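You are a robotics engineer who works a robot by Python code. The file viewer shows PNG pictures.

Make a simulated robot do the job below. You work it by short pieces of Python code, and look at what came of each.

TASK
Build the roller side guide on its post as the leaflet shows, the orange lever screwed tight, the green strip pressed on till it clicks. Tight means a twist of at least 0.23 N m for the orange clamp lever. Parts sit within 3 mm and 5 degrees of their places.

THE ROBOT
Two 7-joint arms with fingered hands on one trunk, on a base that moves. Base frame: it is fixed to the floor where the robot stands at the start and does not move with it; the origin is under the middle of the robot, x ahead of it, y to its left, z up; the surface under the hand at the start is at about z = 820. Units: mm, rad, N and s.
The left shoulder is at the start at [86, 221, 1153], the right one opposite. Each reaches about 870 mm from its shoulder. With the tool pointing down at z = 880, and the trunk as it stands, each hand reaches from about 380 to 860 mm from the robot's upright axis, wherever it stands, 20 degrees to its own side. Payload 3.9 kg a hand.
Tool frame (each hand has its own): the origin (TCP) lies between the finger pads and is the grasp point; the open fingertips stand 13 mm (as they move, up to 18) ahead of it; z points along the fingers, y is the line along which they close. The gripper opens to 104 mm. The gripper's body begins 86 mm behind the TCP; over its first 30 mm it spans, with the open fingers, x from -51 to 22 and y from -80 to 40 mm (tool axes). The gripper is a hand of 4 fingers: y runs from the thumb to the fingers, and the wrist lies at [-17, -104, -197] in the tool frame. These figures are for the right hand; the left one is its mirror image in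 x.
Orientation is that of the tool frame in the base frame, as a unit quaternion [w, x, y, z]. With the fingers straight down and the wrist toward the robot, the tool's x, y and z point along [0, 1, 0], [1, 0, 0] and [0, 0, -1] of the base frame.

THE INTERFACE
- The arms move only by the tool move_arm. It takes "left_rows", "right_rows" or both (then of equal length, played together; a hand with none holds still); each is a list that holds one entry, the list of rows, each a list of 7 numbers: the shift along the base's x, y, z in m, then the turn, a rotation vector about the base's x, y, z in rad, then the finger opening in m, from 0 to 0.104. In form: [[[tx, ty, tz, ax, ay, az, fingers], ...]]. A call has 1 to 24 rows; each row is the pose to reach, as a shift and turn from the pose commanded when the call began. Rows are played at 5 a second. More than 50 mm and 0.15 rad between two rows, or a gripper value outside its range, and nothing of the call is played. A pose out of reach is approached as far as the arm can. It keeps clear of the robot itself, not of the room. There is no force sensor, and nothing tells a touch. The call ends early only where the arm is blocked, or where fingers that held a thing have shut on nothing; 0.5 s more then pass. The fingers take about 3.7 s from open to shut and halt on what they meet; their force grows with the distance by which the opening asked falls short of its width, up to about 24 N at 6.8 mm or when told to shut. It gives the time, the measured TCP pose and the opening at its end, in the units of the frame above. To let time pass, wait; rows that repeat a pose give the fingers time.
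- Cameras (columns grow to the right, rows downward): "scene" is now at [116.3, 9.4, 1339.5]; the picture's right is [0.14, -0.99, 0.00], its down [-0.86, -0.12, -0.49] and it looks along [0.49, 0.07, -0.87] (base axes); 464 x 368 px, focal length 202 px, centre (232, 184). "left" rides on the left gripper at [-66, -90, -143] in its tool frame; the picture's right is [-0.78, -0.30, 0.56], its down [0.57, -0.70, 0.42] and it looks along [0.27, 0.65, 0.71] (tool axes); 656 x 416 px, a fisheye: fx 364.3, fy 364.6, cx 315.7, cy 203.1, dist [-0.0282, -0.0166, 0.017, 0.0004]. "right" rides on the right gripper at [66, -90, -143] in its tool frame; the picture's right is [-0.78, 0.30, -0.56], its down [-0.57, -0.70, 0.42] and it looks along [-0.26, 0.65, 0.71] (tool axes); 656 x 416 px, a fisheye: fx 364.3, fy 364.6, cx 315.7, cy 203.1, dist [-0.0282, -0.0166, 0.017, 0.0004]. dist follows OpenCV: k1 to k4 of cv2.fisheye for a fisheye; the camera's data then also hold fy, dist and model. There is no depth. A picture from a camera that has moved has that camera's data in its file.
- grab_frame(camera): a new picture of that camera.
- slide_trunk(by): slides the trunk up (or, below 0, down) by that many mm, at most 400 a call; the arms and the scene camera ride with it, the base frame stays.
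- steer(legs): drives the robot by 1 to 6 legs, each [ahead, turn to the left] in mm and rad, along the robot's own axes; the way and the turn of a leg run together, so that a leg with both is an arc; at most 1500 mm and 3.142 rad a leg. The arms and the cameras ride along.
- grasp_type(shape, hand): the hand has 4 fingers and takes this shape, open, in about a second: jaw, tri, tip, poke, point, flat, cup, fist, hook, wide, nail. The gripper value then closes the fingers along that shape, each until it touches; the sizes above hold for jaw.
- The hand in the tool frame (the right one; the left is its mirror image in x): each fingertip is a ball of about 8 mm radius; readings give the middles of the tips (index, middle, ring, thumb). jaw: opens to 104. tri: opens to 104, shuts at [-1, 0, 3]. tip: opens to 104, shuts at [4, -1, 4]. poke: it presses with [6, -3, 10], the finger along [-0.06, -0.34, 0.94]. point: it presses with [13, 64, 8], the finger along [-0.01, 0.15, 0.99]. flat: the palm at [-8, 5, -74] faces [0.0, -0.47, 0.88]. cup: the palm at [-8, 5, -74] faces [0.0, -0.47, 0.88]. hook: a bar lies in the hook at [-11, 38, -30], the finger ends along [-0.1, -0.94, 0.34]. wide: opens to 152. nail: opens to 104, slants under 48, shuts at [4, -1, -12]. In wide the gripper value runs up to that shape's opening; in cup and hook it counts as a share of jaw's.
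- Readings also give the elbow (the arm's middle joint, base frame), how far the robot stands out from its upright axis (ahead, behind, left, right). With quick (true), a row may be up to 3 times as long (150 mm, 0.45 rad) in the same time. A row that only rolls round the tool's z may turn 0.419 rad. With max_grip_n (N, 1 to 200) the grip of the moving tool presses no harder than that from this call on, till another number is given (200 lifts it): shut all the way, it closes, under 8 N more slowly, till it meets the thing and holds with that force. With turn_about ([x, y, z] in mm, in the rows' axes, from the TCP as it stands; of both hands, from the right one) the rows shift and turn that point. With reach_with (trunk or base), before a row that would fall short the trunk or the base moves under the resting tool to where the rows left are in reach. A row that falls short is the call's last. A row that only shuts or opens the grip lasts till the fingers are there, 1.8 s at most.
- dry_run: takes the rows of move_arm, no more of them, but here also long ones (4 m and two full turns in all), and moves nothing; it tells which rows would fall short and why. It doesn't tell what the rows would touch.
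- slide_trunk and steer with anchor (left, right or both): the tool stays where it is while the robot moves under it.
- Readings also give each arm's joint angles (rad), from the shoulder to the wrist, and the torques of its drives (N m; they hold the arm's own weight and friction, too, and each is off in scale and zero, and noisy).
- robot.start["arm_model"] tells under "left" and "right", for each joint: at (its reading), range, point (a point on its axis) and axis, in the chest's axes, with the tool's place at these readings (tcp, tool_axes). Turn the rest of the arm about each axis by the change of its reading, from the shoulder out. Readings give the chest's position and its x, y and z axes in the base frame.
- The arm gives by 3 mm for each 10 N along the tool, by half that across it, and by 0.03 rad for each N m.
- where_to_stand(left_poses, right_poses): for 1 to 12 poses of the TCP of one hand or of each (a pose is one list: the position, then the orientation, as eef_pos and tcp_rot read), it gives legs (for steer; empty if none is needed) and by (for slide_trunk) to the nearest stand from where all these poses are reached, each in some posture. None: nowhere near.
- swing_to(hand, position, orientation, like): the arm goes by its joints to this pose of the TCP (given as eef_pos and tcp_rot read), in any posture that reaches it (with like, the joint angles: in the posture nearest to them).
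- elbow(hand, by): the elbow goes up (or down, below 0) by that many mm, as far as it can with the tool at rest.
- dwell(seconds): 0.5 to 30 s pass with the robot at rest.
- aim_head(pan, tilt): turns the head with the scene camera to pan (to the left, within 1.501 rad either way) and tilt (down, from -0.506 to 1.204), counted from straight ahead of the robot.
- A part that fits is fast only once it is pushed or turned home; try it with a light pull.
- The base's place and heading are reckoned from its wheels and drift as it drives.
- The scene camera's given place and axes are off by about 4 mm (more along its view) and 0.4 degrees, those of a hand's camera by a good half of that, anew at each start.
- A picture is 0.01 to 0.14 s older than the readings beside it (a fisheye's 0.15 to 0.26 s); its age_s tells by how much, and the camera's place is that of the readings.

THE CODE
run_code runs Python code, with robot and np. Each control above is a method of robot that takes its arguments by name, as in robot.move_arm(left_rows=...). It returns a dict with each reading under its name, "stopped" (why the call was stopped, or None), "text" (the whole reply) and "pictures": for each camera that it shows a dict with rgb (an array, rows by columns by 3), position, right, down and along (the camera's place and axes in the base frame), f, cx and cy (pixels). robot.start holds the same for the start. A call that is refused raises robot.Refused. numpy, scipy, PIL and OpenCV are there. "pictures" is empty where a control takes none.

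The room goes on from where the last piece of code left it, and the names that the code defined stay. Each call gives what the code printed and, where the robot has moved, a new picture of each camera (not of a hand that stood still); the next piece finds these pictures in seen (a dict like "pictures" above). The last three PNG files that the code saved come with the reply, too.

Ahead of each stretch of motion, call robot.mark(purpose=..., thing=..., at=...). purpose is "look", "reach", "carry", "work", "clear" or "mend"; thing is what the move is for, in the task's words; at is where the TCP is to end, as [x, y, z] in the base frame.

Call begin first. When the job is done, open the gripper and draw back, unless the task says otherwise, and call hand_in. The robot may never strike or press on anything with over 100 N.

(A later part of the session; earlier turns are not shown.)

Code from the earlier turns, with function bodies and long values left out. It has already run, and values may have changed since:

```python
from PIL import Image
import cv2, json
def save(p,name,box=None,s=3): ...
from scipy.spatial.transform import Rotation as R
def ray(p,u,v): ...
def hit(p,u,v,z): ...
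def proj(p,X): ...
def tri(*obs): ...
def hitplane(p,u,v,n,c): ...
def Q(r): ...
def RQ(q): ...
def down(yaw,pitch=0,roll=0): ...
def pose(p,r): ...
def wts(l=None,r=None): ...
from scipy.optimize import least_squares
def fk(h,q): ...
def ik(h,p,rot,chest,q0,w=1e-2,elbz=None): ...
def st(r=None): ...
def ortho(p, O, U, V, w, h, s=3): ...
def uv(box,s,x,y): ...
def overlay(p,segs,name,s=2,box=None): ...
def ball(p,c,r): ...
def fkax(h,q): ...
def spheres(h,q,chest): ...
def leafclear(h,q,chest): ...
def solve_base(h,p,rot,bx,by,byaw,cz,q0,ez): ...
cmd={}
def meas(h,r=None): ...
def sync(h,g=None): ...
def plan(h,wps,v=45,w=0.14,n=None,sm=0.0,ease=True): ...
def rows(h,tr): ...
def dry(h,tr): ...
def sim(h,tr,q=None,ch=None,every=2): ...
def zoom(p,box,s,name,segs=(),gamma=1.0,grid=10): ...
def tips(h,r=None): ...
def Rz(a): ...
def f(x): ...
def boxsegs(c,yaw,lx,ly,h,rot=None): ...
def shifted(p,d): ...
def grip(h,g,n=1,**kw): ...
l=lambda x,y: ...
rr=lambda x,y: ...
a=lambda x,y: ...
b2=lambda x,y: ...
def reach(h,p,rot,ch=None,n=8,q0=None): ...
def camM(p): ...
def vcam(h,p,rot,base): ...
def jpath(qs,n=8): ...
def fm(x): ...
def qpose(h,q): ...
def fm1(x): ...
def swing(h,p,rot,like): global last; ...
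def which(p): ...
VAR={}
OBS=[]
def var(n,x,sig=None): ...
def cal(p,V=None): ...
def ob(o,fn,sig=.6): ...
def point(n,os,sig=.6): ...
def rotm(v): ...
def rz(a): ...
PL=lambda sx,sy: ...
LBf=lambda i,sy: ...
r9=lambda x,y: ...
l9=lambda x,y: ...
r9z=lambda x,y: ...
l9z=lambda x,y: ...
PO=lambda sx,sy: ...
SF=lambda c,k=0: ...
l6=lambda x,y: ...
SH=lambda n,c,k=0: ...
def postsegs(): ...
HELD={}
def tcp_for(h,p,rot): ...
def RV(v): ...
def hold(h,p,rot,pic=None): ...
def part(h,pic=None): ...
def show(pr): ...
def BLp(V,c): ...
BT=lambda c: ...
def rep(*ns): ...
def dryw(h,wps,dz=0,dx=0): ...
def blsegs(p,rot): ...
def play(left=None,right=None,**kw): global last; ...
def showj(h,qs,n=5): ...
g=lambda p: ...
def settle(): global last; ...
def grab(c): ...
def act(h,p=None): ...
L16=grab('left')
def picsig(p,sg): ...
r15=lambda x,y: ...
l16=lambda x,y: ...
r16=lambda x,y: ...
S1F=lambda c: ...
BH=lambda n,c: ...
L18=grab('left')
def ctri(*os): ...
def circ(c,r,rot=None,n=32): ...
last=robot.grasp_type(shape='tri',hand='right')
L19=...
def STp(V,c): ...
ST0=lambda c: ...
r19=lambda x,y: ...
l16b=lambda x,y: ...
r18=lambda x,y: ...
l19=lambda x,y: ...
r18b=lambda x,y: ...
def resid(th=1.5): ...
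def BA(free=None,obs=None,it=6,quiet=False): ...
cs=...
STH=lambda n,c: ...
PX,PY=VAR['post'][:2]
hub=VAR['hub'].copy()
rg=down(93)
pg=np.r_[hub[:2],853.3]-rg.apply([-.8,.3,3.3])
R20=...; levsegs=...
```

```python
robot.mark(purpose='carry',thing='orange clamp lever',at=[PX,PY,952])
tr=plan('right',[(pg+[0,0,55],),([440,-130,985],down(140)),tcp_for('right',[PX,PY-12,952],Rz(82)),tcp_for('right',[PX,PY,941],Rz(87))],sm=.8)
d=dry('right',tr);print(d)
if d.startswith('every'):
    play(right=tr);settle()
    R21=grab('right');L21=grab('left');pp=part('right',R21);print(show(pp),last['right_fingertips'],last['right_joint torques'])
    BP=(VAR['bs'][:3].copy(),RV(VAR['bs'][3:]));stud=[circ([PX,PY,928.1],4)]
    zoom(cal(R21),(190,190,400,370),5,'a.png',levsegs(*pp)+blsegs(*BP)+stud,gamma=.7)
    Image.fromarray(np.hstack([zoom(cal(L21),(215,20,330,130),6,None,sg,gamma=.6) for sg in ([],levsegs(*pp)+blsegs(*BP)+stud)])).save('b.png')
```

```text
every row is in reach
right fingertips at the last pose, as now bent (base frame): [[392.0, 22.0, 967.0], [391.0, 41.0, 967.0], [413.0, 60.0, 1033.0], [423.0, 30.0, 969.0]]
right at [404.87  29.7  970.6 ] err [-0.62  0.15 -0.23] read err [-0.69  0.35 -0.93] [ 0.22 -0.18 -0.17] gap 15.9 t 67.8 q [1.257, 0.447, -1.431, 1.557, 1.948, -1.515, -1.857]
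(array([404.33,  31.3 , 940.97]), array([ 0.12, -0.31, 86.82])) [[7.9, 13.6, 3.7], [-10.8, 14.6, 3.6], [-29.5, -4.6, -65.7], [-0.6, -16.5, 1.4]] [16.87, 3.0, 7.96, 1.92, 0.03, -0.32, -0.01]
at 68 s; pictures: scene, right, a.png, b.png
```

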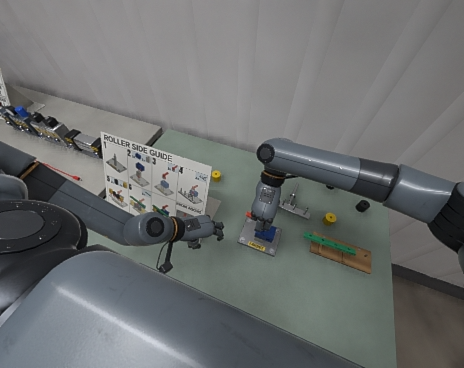

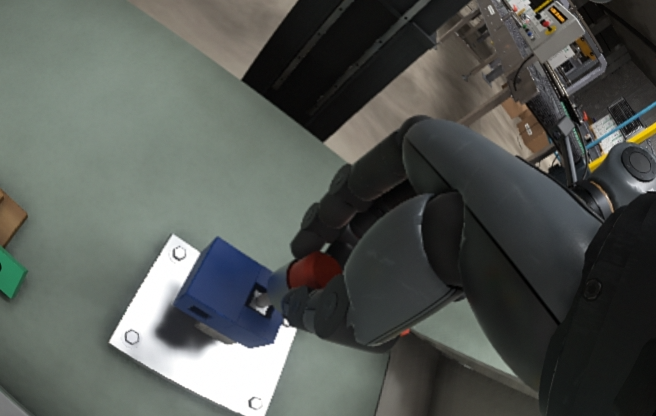

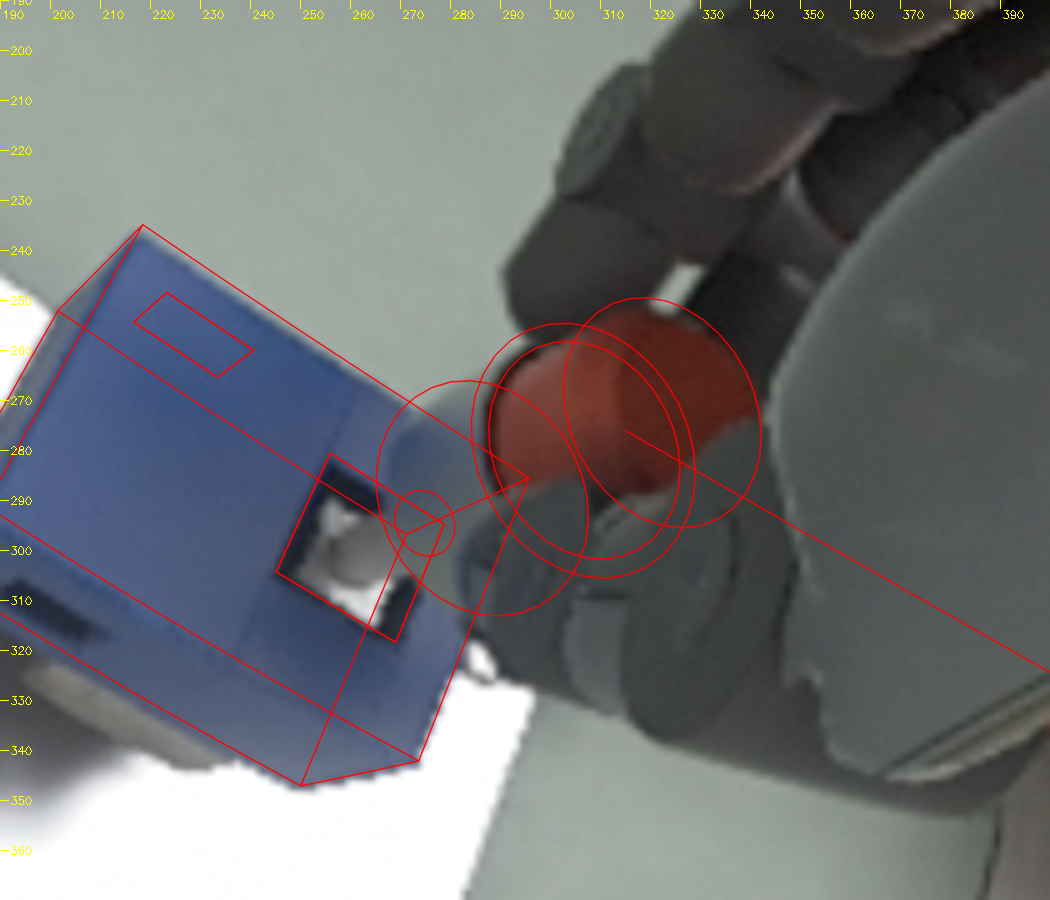

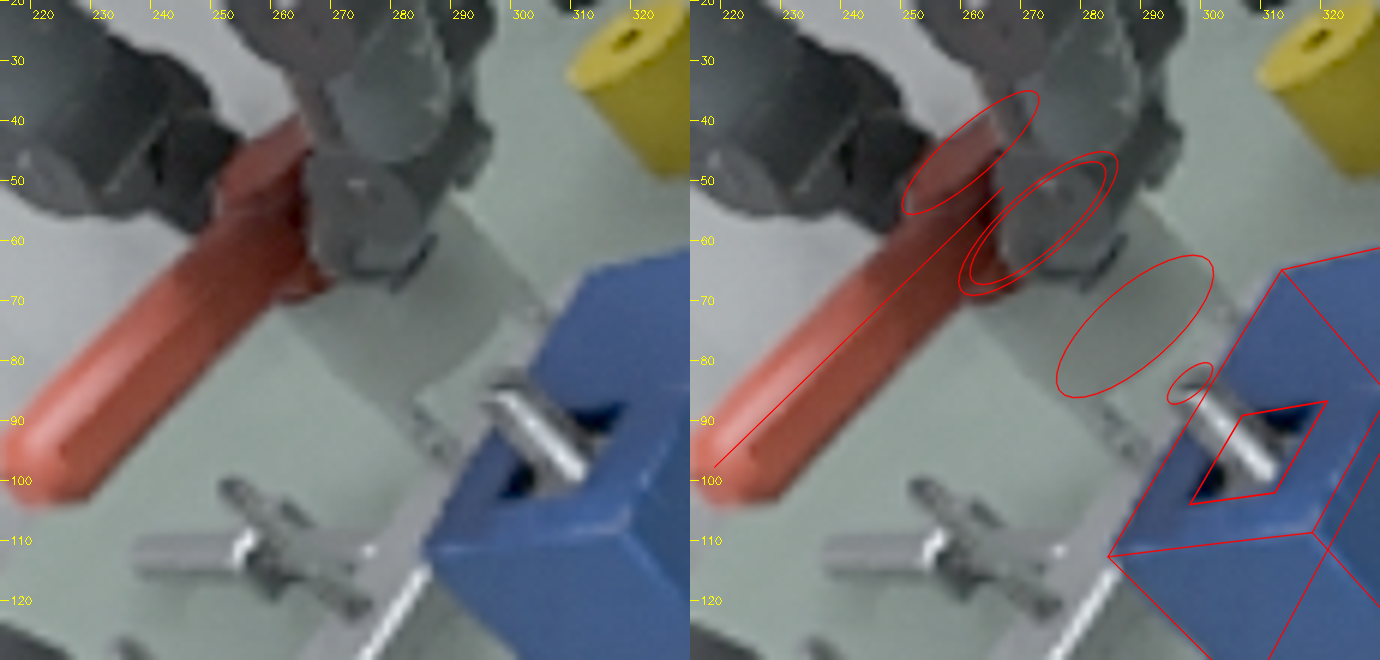

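```python
def redmask(p):
    a=np.asarray(p['rgb']).astype(float);return np.clip(((a[...,0]-a[...,1])/(a[...,0]+a[...,1]+15)-.1)/.2,0,1)*(a[...,2]>0.55*a[...,1])
def track(p0,p1,X0,half=9,srch=45,fn=None):
    fn=fn or (lambda p:np.asarray(p['rgb']).astype('float32'))
    u=proj(cal(p0),X0)[0].round().astype(int);A=cv2.copyMakeBorder(fn(p0).astype('float32'),80,80,80,80,cv2.BORDER_REPLICATE);B=cv2.copyMakeBorder(fn(p1).astype('float32'),80,80,80,80,cv2.BORDER_REPLICATE);x,y=u+80
    M=cv2.matchTemplate(B[y-half-srch:y+half+srch+1,x-half-srch:x+half+srch+1],A[y-half:y+half+1,x-half:x+half+1],cv2.TM_CCOEFF_NORMED)
    j,i=np.unravel_index(M.argmax(),M.shape);sub=lambda a,b,c:.5*(a-c)/(a-2*b+c)
    d=np.array([i-srch+sub(*M[j,i-1:i+2]),j-srch+sub(*M[j-1:j+2,i])]);return proj(cal(p0),X0)[0]+d,float(M.max())
def dz_of(p0,p1,X0,**kw):
    u,c=track(p0,p1,X0,**kw);o=least_squares(lambda z:proj(cal(p0),X0+[0,0,z[0]])[0]-u,[0.]);return round(float(o.x[0]),2),o.fun.round(1),round(c,2)
H21=pp[0]+pp[1].apply([54,0,34]);Z21=pp[0][2]
play(right=plan('right',[tcp_for('right',[PX,PY,924.5],Rz(87))],v=6));settle()
R22=grab('right');L22=grab('left');pp=part('right',R22);print(show(pp),last['right_fingertips'],last['right_joint torques'],R22['est'])
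print('dz',dz_of(L21,L22,H21,fn=redmask),'asked',924.5-941)
Image.fromarray(np.hstack([zoom(cal(R22),(230,220,360,350),5,None,levsegs(*pp),gamma=.7),zoom(cal(L22),(215,20,345,150),5,None,levsegs(*pp),gamma=.6)])).save('a.png')
```

```text
right at [405.53  30.19 957.17] err [0.04 0.64 2.84] read err [-0.39  0.85  1.97] [ 0.29 -0.1  -0.17] gap 16.4 t 69.7 q [1.237, 0.428, -1.44, 1.525, 1.93, -1.508, -1.874]
(array([404.97,  31.52, 927.37]), array([ 0.15, -0.3 , 86.82])) [[8.3, 12.9, 3.0], [-10.8, 14.6, 3.6], [-29.5, -4.6, -65.7], [-0.6, -16.5, 1.4]] [14.71, 2.55, 5.77, 1.33, -0.41, -0.02, -0.1] [[406.24  30.37 958.1 ]
 [405.1   30.4  956.3 ]
 [405.29  29.82 957.2 ]
 [405.49  29.55 954.33]]
dz (-35.27, array([-8.1,  9. ]), 1.0) asked -16.5
at 70 s; pictures: scene, right, a.png
```

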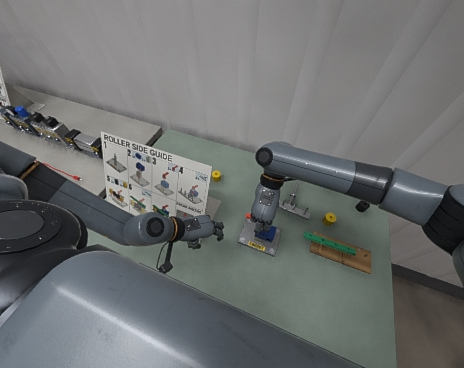

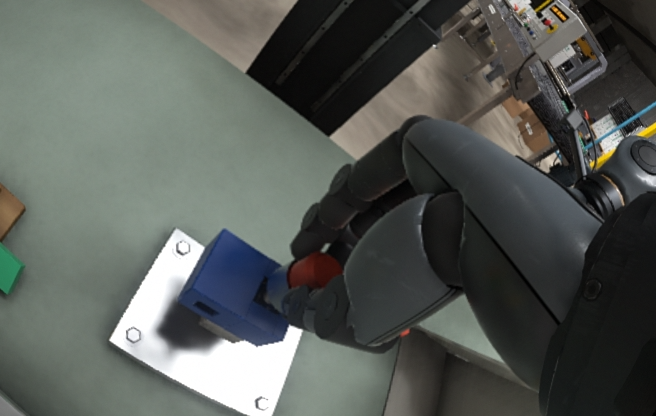

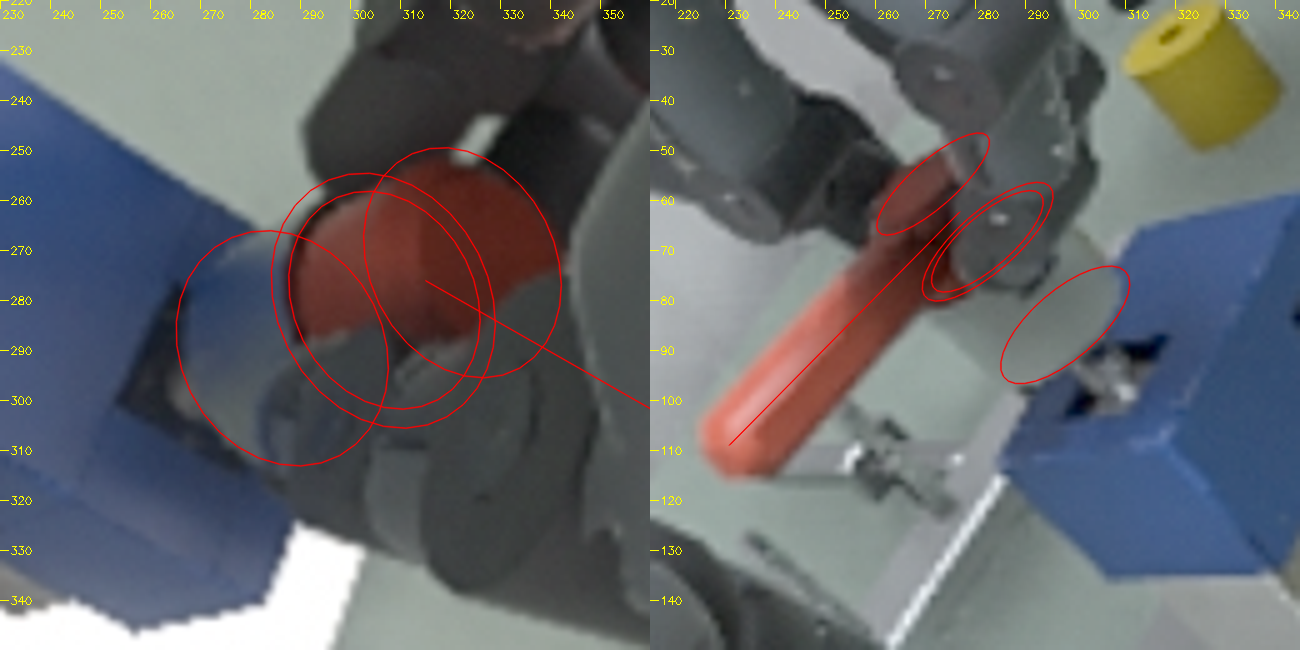

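```python
print(HELD['right'][0])
def axis_fit(p,z0,yaw0):
    # fit lever height and yaw to the orange area in a side picture
    m=redmask(p);c=cal(p)
    def model(x):
        img=np.zeros((416*4,656*4),np.uint8);Rm=Rz(x[1]);o=np.array([PX+x[2],PY+x[3],x[0]])
        def hull(P): cv2.fillConvexPoly(img,cv2.convexHull(np.round((proj(c,o+Rm.apply(P))*4-.5)*8).astype(np.int32)),255,cv2.LINE_8,3)
        hull(np.vstack([circ([0,0,20],11),circ([0,0,34],11)]))
        ry=R.from_euler('y',82,degrees=True)
        hull(np.vstack([circ([0,0,28],5.5,ry),circ([57,0,36],5.5,ry),circ([60,0,36.4],3,ry)]))
        return cv2.resize(img,(656,416),interpolation=cv2.INTER_AREA)/255.
    return m,model
robot.mark(purpose='work',thing='orange clamp lever',at=[PX,PY,950])
tr=[(*tcp_for('right',[PX,PY-.3,925-1.0*u],Rz(87-90*u)),0) for u in np.linspace(0,1,13)[1:]]
play(right=tr);settle()
R23=grab('right');L23=grab('left');pp=part('right',R23);print(show(pp),last['right_fingertips'],last['right_joint torques'],R23['est'])
Image.fromarray(np.hstack([zoom(cal(R23),(230,220,360,350),5,None,levsegs(*pp),gamma=.7),zoom(cal(L23),(235,10,365,140),5,None,levsegs(*pp),gamma=.6)])).save('a.png')
```

```text
[-1.17  0.61 29.83]
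right at [403.61  30.05 954.27] err [-0.08  0.25  0.44] read err [0.01 0.3  0.17] [ 0.33 -0.01  0.02] gap 15.2 t 72.9 q [1.058, 0.888, -1.557, 2.094, 1.154, -0.6, -0.11]
(array([404.81,  30.73, 924.65]), array([ 0.21, -0.09, -2.88])) [[8.3, 12.9, 3.0], [-10.8, 14.6, 3.6], [-29.5, -4.6, -65.7], [-0.6, -16.5, 1.4]] [13.89, 4.05, 7.52, 2.29, -0.88, 0.2, -0.12] [[403.05  30.   954.51]
 [404.    30.1  953.9 ]
 [403.61  30.04 955.67]
 [403.69  29.8  953.83]]
at 73 s; pictures: scene, right, a.png
```

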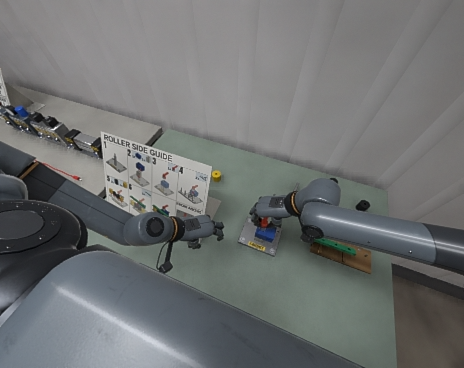

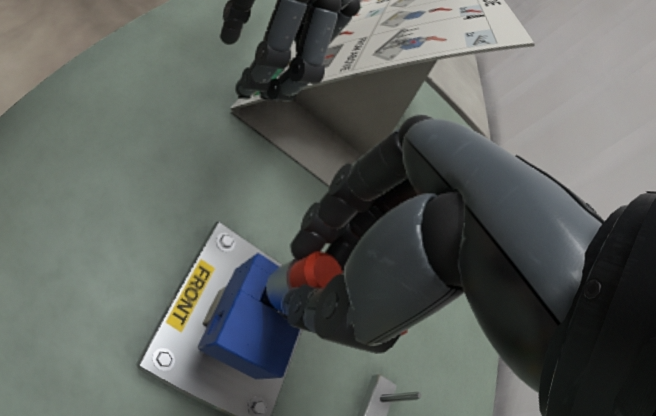

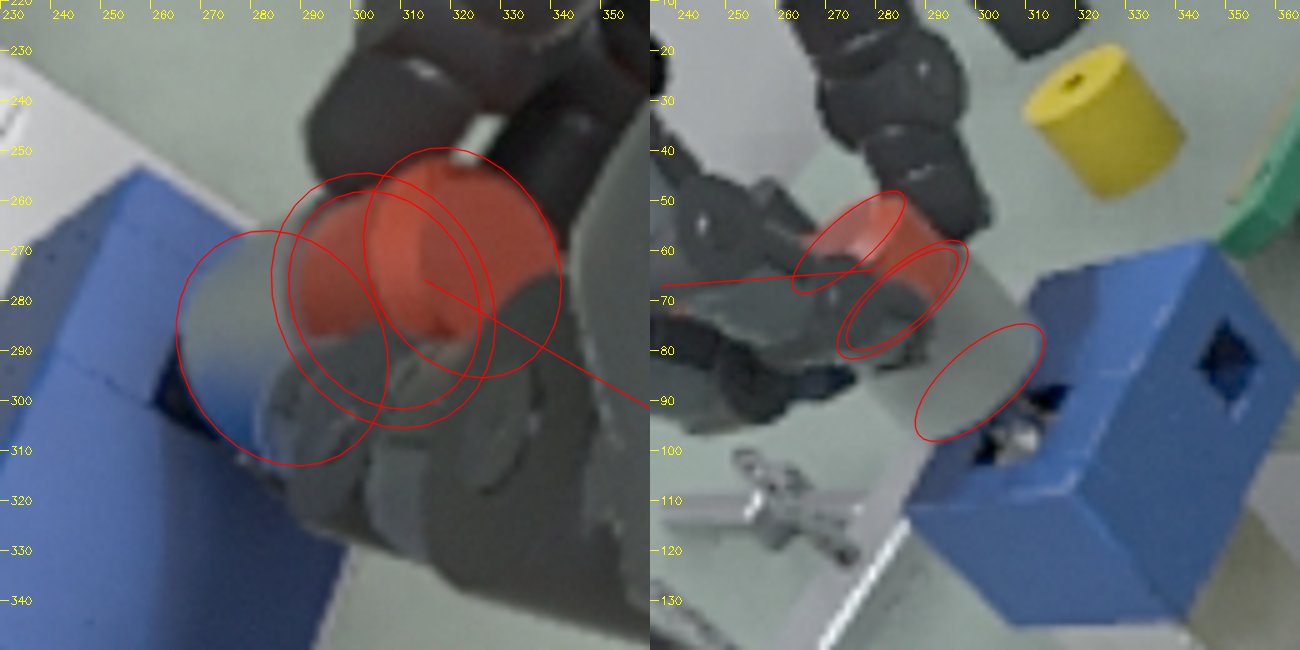

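```python
play(right=plan('right',[tcp_for('right',[PX,PY-.3,920],Rz(-3))],v=2.1));settle()
R24=grab('right');L24=grab('left');pp=part('right',R24);print(show(pp),last['right_fingertips'],last['right_joint torques'],R24['est'])
Image.fromarray(np.hstack([zoom(cal(R24),(230,220,360,350),5,None,levsegs(*pp),gamma=.7),zoom(cal(L24),(235,10,365,140),5,None,levsegs(*pp),gamma=.6)])).save('a.png')
```

```text
right at [404.16  29.9  950.42] err [0.47 0.1  0.59] read err [0.81 0.9  0.07] [ 0.2  -0.06  0.17] gap 15.2 t 74.6 q [1.051, 0.881, -1.56, 2.084, 1.15, -0.597, -0.117]
(array([405.45,  30.56, 920.49]), array([ 0.2 , -0.06, -2.83])) [[7.7, 13.1, 4.5], [-10.8, 14.6, 3.6], [-29.5, -4.6, -65.7], [0.7, -17.2, 1.3]] [13.91, 3.96, 7.48, 2.51, -0.87, 0.25, -0.12] [[404.43  28.67 949.9 ]
 [404.7   30.5  949.7 ]
 [404.14  30.32 951.86]
 [403.69  29.8  949.83]]
at 75 s; pictures: scene, right, a.png
```

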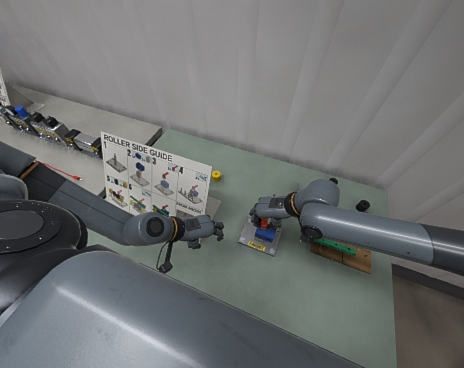

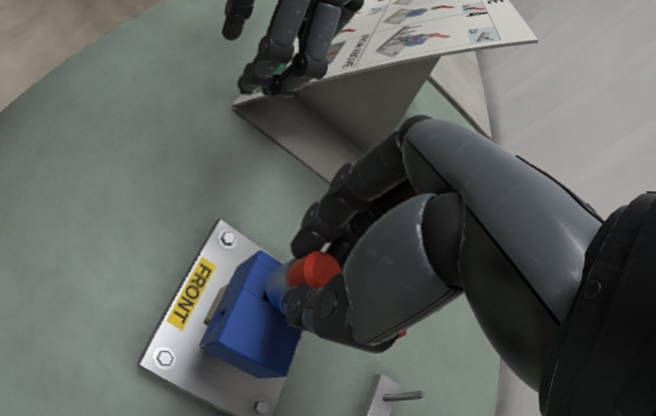

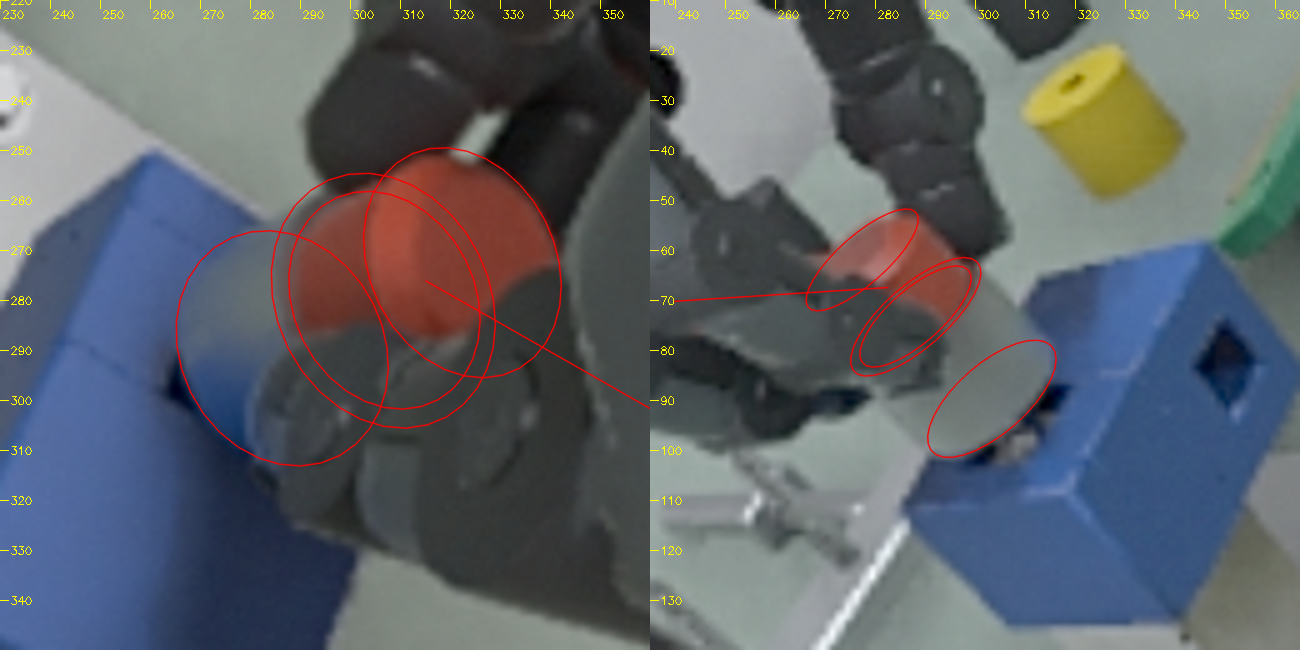

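```python
play(right=plan('right',[tcp_for('right',[PX-.2,PY-.1,914.5],Rz(-3))],v=2.8));settle()
R25=grab('right');L25=grab('left');pp=part('right',R25);print(show(pp),last['right_fingertips'],last['right_joint torques'],R25['est'])
Image.fromarray(np.hstack([zoom(cal(R25),(230,220,360,350),5,None,levsegs(*pp),gamma=.7),zoom(cal(L25),(235,10,365,140),5,None,levsegs(*pp),gamma=.6)])).save('a.png')
```

```text
right at [403.39  30.01 946.4 ] err [-0.1   0.01  2.07] read err [-0.29 -0.3   2.07] [ 0.42 -0.28  0.12] gap 15.5 t 76.2 q [1.042, 0.878, -1.564, 2.079, 1.136, -0.588, -0.117]
(array([404.73,  30.94, 916.61]), array([ 0.49, -0.28, -2.88])) [[8.0, 12.8, 2.5], [-10.5, 15.5, 3.0], [-29.5, -4.6, -65.7], [0.9, -16.9, 2.0]] [13.1, 4.61, 6.24, 1.65, -0.79, -0.15, -0.12] [[403.37  29.73 946.64]
 [403.2   29.7  946.4 ]
 [403.54  30.79 948.33]
 [403.49  30.   944.33]]
at 77 s; pictures: scene, right, a.png
```

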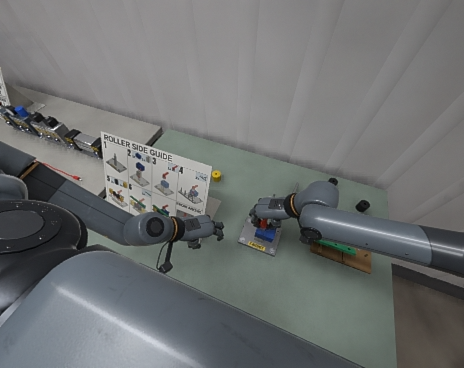

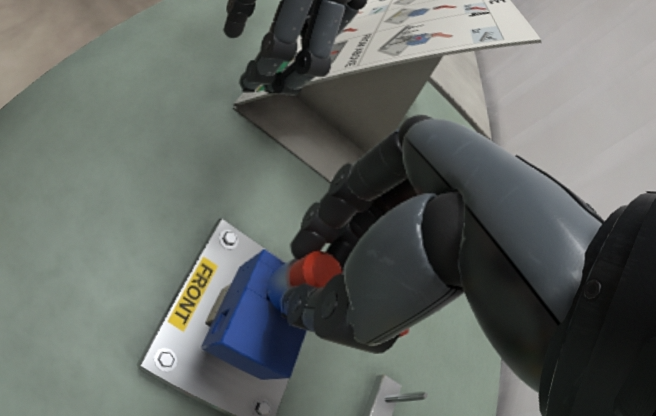

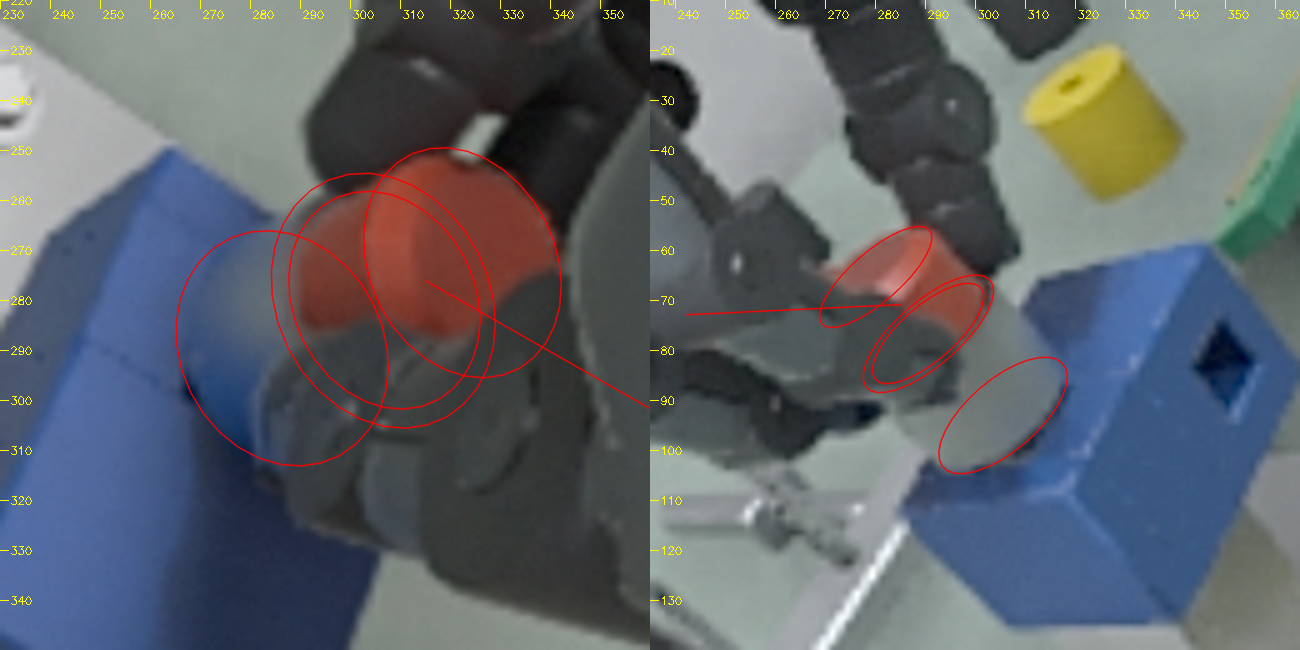

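```python
tr=[(*tcp_for('right',[PX-.1,PY-.1,914.5-.6*u],Rz(-3-120*u)),0) for u in np.linspace(0,1,16)[1:]]
d=dry('right',tr);print(d)
if d.startswith('every'):
    play(right=tr);settle()
    R26=grab('right');L26=grab('left');pp=part('right',R26);print(show(pp),last['right_fingertips'],last['right_joint torques'],R26['est'])
    Image.fromarray(np.hstack([zoom(cal(R26),(230,220,420,350),4,None,levsegs(*pp),gamma=.7),zoom(cal(L26),(235,10,365,140),4,None,levsegs(*pp),gamma=.6)])).save('a.png')
```

```text
every row is in reach
right fingertips at the last pose, as now bent (base frame): [[420.0, 32.0, 941.0], [413.0, 14.0, 941.0], [386.0, 8.0, 1009.0], [390.0, 41.0, 942.0]]
right at [406.62  33.98 945.92] err [1.81 2.02 2.19] read err [1.89 2.14 1.87] [ 0.3  -0.41 -0.36] gap 15.7 t 80.1 q [0.361, 0.211, -1.237, 1.841, -0.244, -1.902, 1.765]
(array([406.7 ,  32.98, 916.09]), array([   0.64,    0.01, -123.37])) [[7.9, 13.7, 4.2], [-10.5, 15.5, 3.0], [-29.5, -4.6, -65.7], [0.9, -16.9, 2.0]] [5.37, -2.39, 1.59, 5.34, 0.03, -1.56, -0.34] [[406.64  35.11 946.2 ]
 [406.6   34.   945.6 ]
 [406.3   33.44 945.99]
 [404.81  31.96 943.73]]
at 81 s; pictures: scene, right, a.png
```

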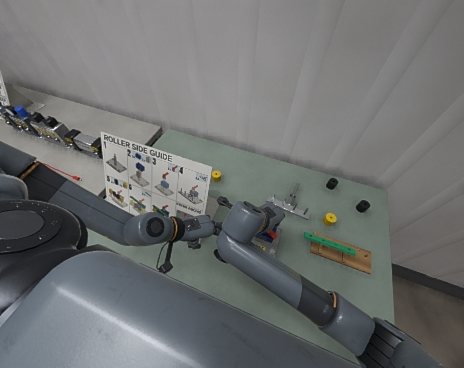

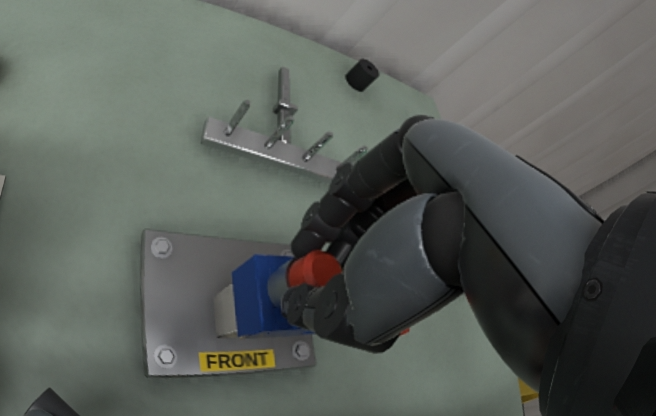

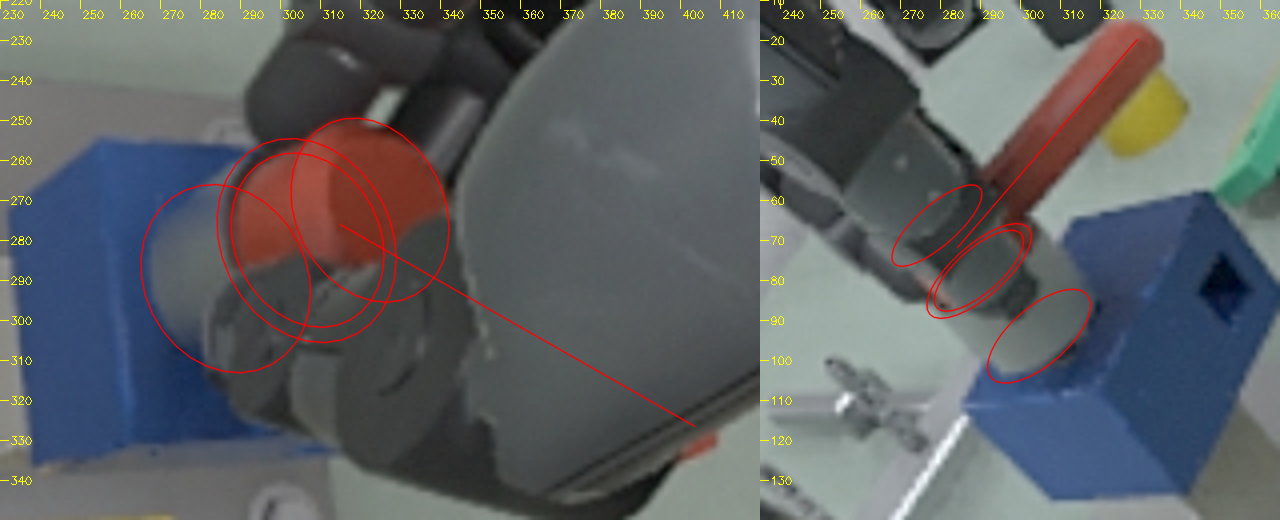

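```python
play(right=plan('right',[tcp_for('right',[PX-.1,PY-.1,918.2],Rz(-123))],v=2.2));settle()
R27=grab('right');L27=grab('left');pp=part('right',R27);print(show(pp),last['right_fingertips'],last['right_joint torques'],R27['est'])
Image.fromarray(np.hstack([zoom(cal(p),(255,5,365,140),6,None,levsegs(np.array([PX,PY,916]),Rz(-123)),gamma=.6) for p in (L26,L27)])).save('a.png')
```

```text
right at [406.16  33.8  946.22] err [ 1.36  1.84 -1.81] read err [ 1.79  2.04 -2.13] [ 0.15 -0.16 -0.41] gap 15.5 t 81.4 q [0.361, 0.208, -1.236, 1.843, -0.241, -1.908, 1.761]
(array([406.24,  32.6 , 916.28]), array([   0.27,    0.07, -123.41])) [[7.9, 13.7, 4.2], [-10.9, 16.5, 3.9], [-29.5, -4.6, -65.7], [0.9, -16.9, 2.0]] [7.5, -4.32, 2.67, 7.57, -1.16, -1.62, -0.27] [[406.58  34.29 946.28]
 [406.5   34.1  946.  ]
 [405.54  33.16 946.06]
 [404.81  31.96 948.03]]
at 82 s; pictures: scene, a.png
```

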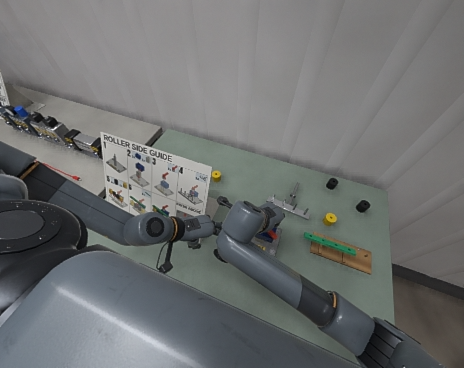

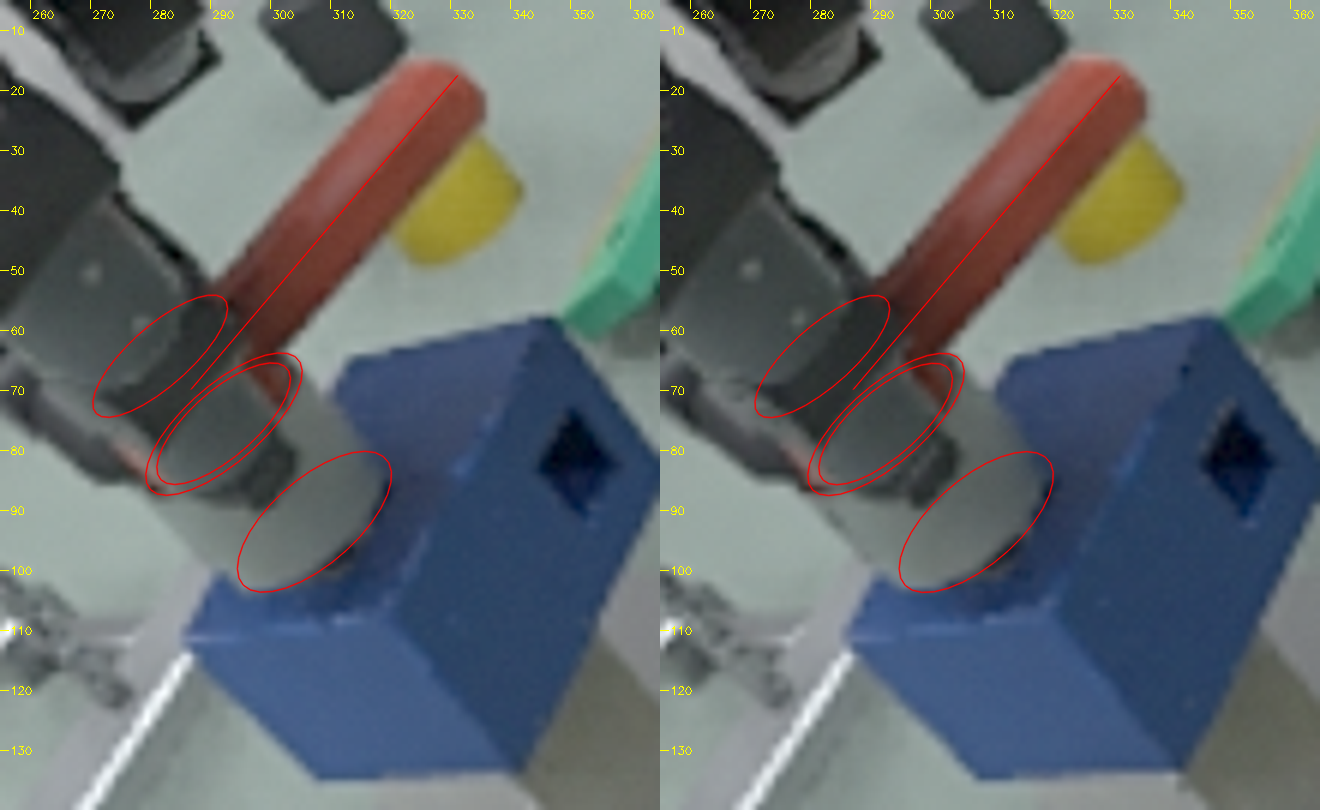

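```python
robot.mark(purpose='clear',thing='orange clamp lever',at=[400,-60,1000])
p0=cmd['right'][0]+[.8,1,-1.5]
play(right=[(p0,cmd['right'][1],42)]*2)
RC=down(75,17,-8);print('x-up check',RC.apply([-24,0,0]))
FT=np.array([13,62.8,0.])
def crank(a,z,r=47): return (np.array([PX+r*np.cos(np.radians(a)),PY+r*np.sin(np.radians(a)),z])-RC.apply(FT),RC)
tr=plan('right',[(p0+[0,0,38],),(crank(-88,975)[0]+[0,0,0],RC)],sm=.5)
d=dry('right',tr);print(d,[t[0].round() for t in tr[:4]])
if last['right_finger_gap']>35 and d.startswith('every'):
    play(right=tr)
    last=robot.grasp_type(shape='point',hand='right');st()
    R28=grab('right');L28=grab('left')
    Image.fromarray(np.hstack([zoom(cal(R28),(190,150,380,320),4,None,levsegs(np.array([PX,PY,916]),Rz(-123)),gamma=.7)[:675],zoom(cal(L28),(255,5,365,140),5,None,levsegs(np.array([PX,PY,916]),Rz(-123)),gamma=.6)])).save('a.png')
```

```text
right at [405.64  32.74 946.35] err [ 0.04 -0.22 -0.18] read err [ 0.79 -0.46 -0.43] [ 0.27  0.07 -0.32] gap 24.1 t 82.8 q [0.361, 0.208, -1.232, 1.841, -0.237, -1.908, 1.758]
x-up check [23.21 -5.21  3.19]
every row is in reach
right fingertips at the last pose, as now bent (base frame): [[402.0, -51.0, 982.0], [421.0, -57.0, 985.0], [428.0, -69.0, 1058.0], [397.0, -103.0, 1000.0]] [array([406.,  32., 967.]), array([406.,  27., 984.]), array([405.,  20., 986.]), array([405.,  12., 987.])]
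at 83 s; pictures: scene, right
```

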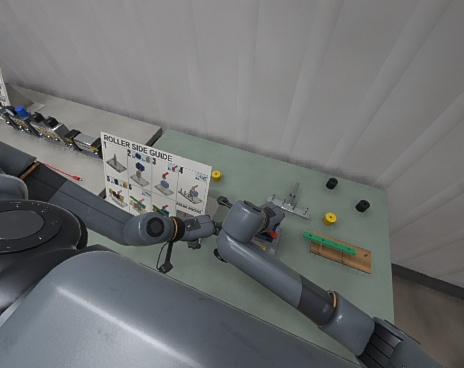

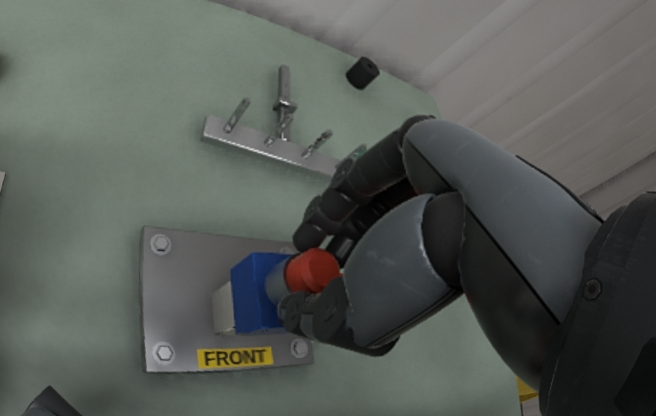

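```python
robot.mark(purpose='reach',thing='orange clamp lever',at=crank(-88,948)[0].tolist())
tr=[(p0+[0,0,5],cmd['right'][1],42)]+tr
play(right=tr)
last=robot.grasp_type(shape='point',hand='right');st()
R28=grab('right');L28=grab('left')
Image.fromarray(np.hstack([zoom(cal(R28),(190,150,380,320),4,None,levsegs(np.array([PX,PY,916]),Rz(-123)),gamma=.7)[:675],zoom(cal(L28),(255,5,365,140),5,None,levsegs(np.array([PX,PY,916]),Rz(-123)),gamma=.6)])).save('a.png')
print(tips('right'))
```

```text
right at [403.67 -77.34 994.8 ] err [ 0.14 -0.27 -0.29] read err [ 0.67 -0.43 -1.39] [ 0.01 -0.24  0.09] gap 41.7 t 86.8 q [0.639, 1.002, -1.115, 2.344, 0.826, -1.218, 0.038]
t 88.4 stopped None chest [0.1, -1.2, 1345.3] base [0.6, -1.6, -0.004]
left [299.9, 176.5, 924.5] [0.047, 0.912, 0.407, 0.021] gap 49.5 tri elb [166.5, 501.6, 1360.3] 
   q [0.935, 1.574, -2.149, 2.278, -0.993, -0.449, 2.047] tq [4.6, 8.39, 4.03, 4.64, -0.65, -0.35, -0.18] 
   tips [[-9.8, 33.9, 4.2], [10.7, 33.3, 3.7], [29.6, -6.9, -53.6], [-0.1, -33.5, 3.4]]
right [404.0, -77.5, 993.7] [0.052, 0.119, 0.979, -0.155] gap 0.1 point elb [234.9, -434.2, 1223.9] 
   q [0.639, 1.002, -1.115, 2.344, 0.826, -1.22, 0.042] tq [11.31, 3.57, 6.69, 4.56, -0.99, 0.34, -0.05] 
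   tips [[12.7, 65.2, -0.4], [-10.5, -7.9, -49.6], [-30.3, -9.9, -54.3], [20.4, 34.5, -26.8]]
[[ 407.96  -14.4   973.32]
 [ 408.95  -71.4  1044.41]
 [ 427.28  -76.06 1052.18]
 [ 391.15  -32.74 1006.18]]
at 88 s; pictures: scene, right, a.png
```

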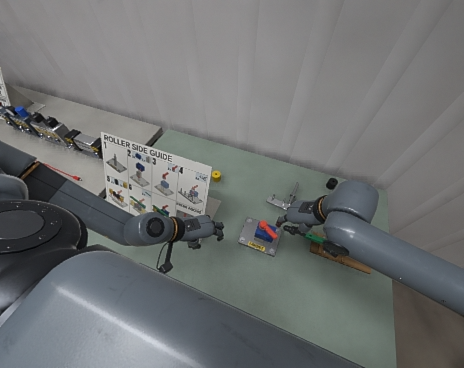

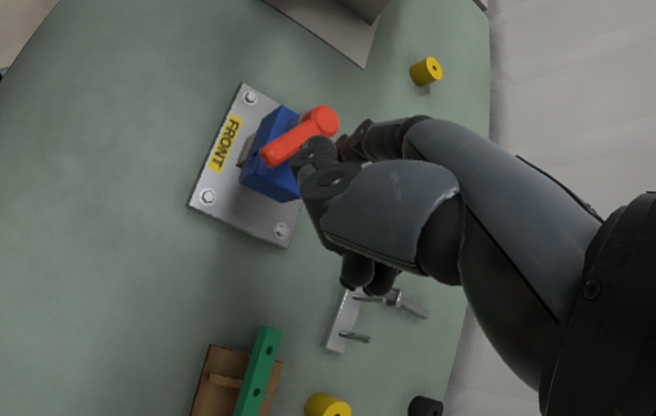

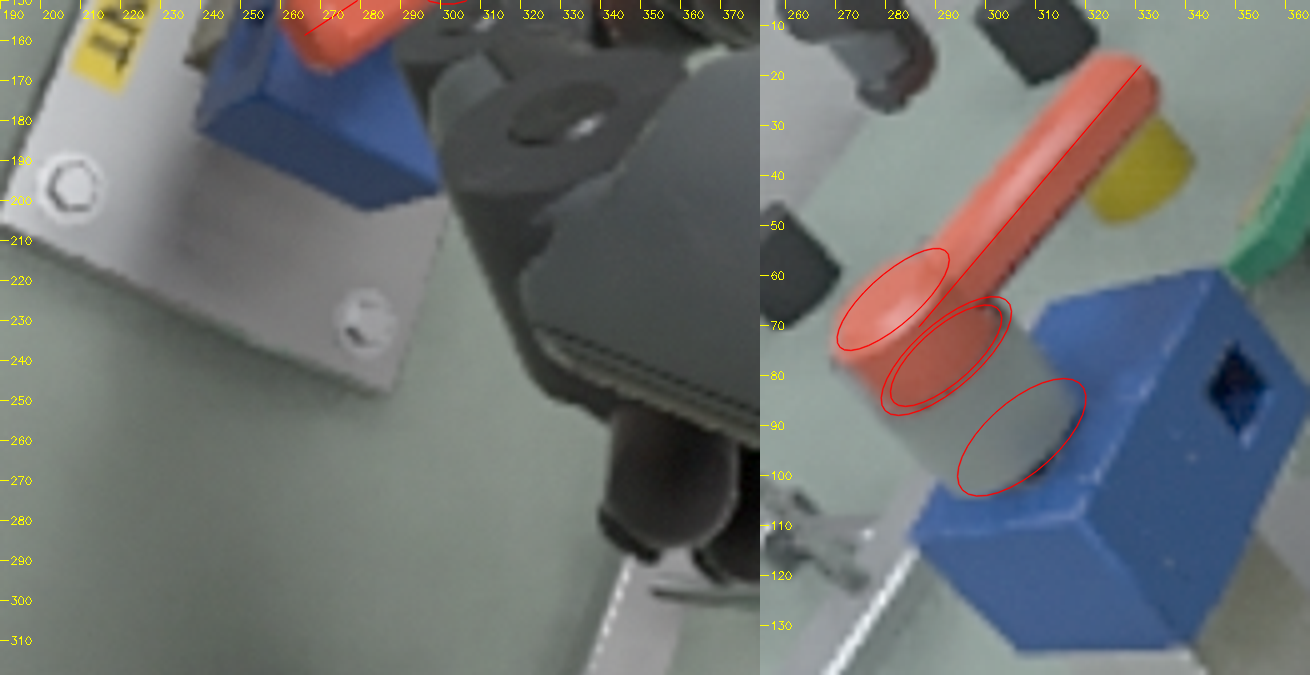

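```python
from scipy.spatial import ConvexHull
def contour(m,box,th=.5,up=4):
    x0,y0,x1,y1=[int(v) for v in box];x0=max(x0,0);y0=max(y0,0);x1=min(x1,m.shape[1]);y1=min(y1,m.shape[0])
    mm=cv2.resize(m[y0:y1,x0:x1].astype('float32'),None,fx=up,fy=up,interpolation=cv2.INTER_CUBIC)>th
    cs,_=cv2.findContours(mm.astype('uint8'),cv2.RETR_EXTERNAL,cv2.CHAIN_APPROX_NONE)
    P=np.vstack([c[::3,0] for c in cs if len(c)>80]).astype(float)
    P=P[(P[:,0]>1)&(P[:,1]>1)&(P[:,0]<mm.shape[1]-2)&(P[:,1]<mm.shape[0]-2)]
    return (P+.5)/up+[x0,y0]
def sdist(U,P):
    E=ConvexHull(U).equations;return (P@E[:,:2].T+E[:,2]).max(1)
def redness(p):
    a=np.asarray(p['rgb']).astype(float);return (a[...,0]-a[...,1]-.6*np.maximum(a[...,1]-a[...,2],0))/(a[...,0]+a[...,1]+10)
LEV=np.array([11.5,5.7,58,28,36,20.5,33.5])
def levhulls(x,L):
    Rm=RV([x[4],x[5],0])*Rz(x[3]);o=np.array(x[:3]);ry=R.from_euler('y',82,degrees=True)
    return [o+Rm.apply(np.vstack([circ([0,0,L[5]],L[0]),circ([0,0,L[6]-1.5],L[0]),circ([0,0,L[6]],L[0]-1.5)])),o+Rm.apply(np.vstack([circ([0,0,L[3]],L[1],ry),circ([L[2]-2,0,L[4]],L[1],ry),circ([L[2],0,L[4]+.3],L[1]-2,ry)]))]
def fitlev(pics,x0,shape=False,sig=(.7,.7,9,90,1.5,1.5)):
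    global LEV
    x0=np.array(x0,float);D=[]
    for p in pics:
        c=cal(p);U=proj(c,np.vstack([circ([PX,PY,z],70) for z in (930,965)]));D.append((c,contour(redness(p),[*U.min(0),*U.max(0)],.13)))
    def f(v):
        H=levhulls(v[:6],v[6:] if shape else LEV)
        return np.concatenate([np.min([sdist(proj(c,h),P) for h in H],0) for c,P in D]+[2*(v[:6]-x0)/sig]+([(v[6:]-LEV)*[.3,.3,.3,.3,.3,.3,20]] if shape else []))
    v=np.r_[x0,LEV] if shape else x0
    for loss,fs in (('soft_l1',1.),('cauchy',.5)): o=least_squares(f,v,loss=loss,f_scale=fs,x_scale='jac');v=o.x
    if shape: LEV=v[6:]
    return v[:6],round(float(np.median(np.abs(o.fun))),2)
def levdraw(p,x): return [h for h in levhulls(x,LEV)]
x28,e=fitlev([L28,R28],[PX,PY,916,-123,0,0],True);print(x28,e,LEV)
print(fitlev([L28],x28),fitlev([R28],x28))
Image.fromarray(np.hstack([zoom(cal(R28),(230,85,365,220),5,None,levdraw(R28,x28)+blsegs(*BP),gamma=.7),zoom(cal(L28),(255,5,365,140),5,None,levdraw(L28,x28)+blsegs(*BP),gamma=.6)])).save('a.png')
```

```text
[ 404.88   27.72  918.46 -122.95   -7.81    1.16] 0.47 [11.96  7.31 58.03 26.77 27.96 18.38 33.5 ]
(array([ 404.87,   29.88,  919.27, -116.6 ,   -5.71,   -1.66]), 0.27) (array([ 402.24,   25.26,  921.51, -123.29,   -8.14,    3.71]), 0.46)
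at 88 s; pictures: a.png
```

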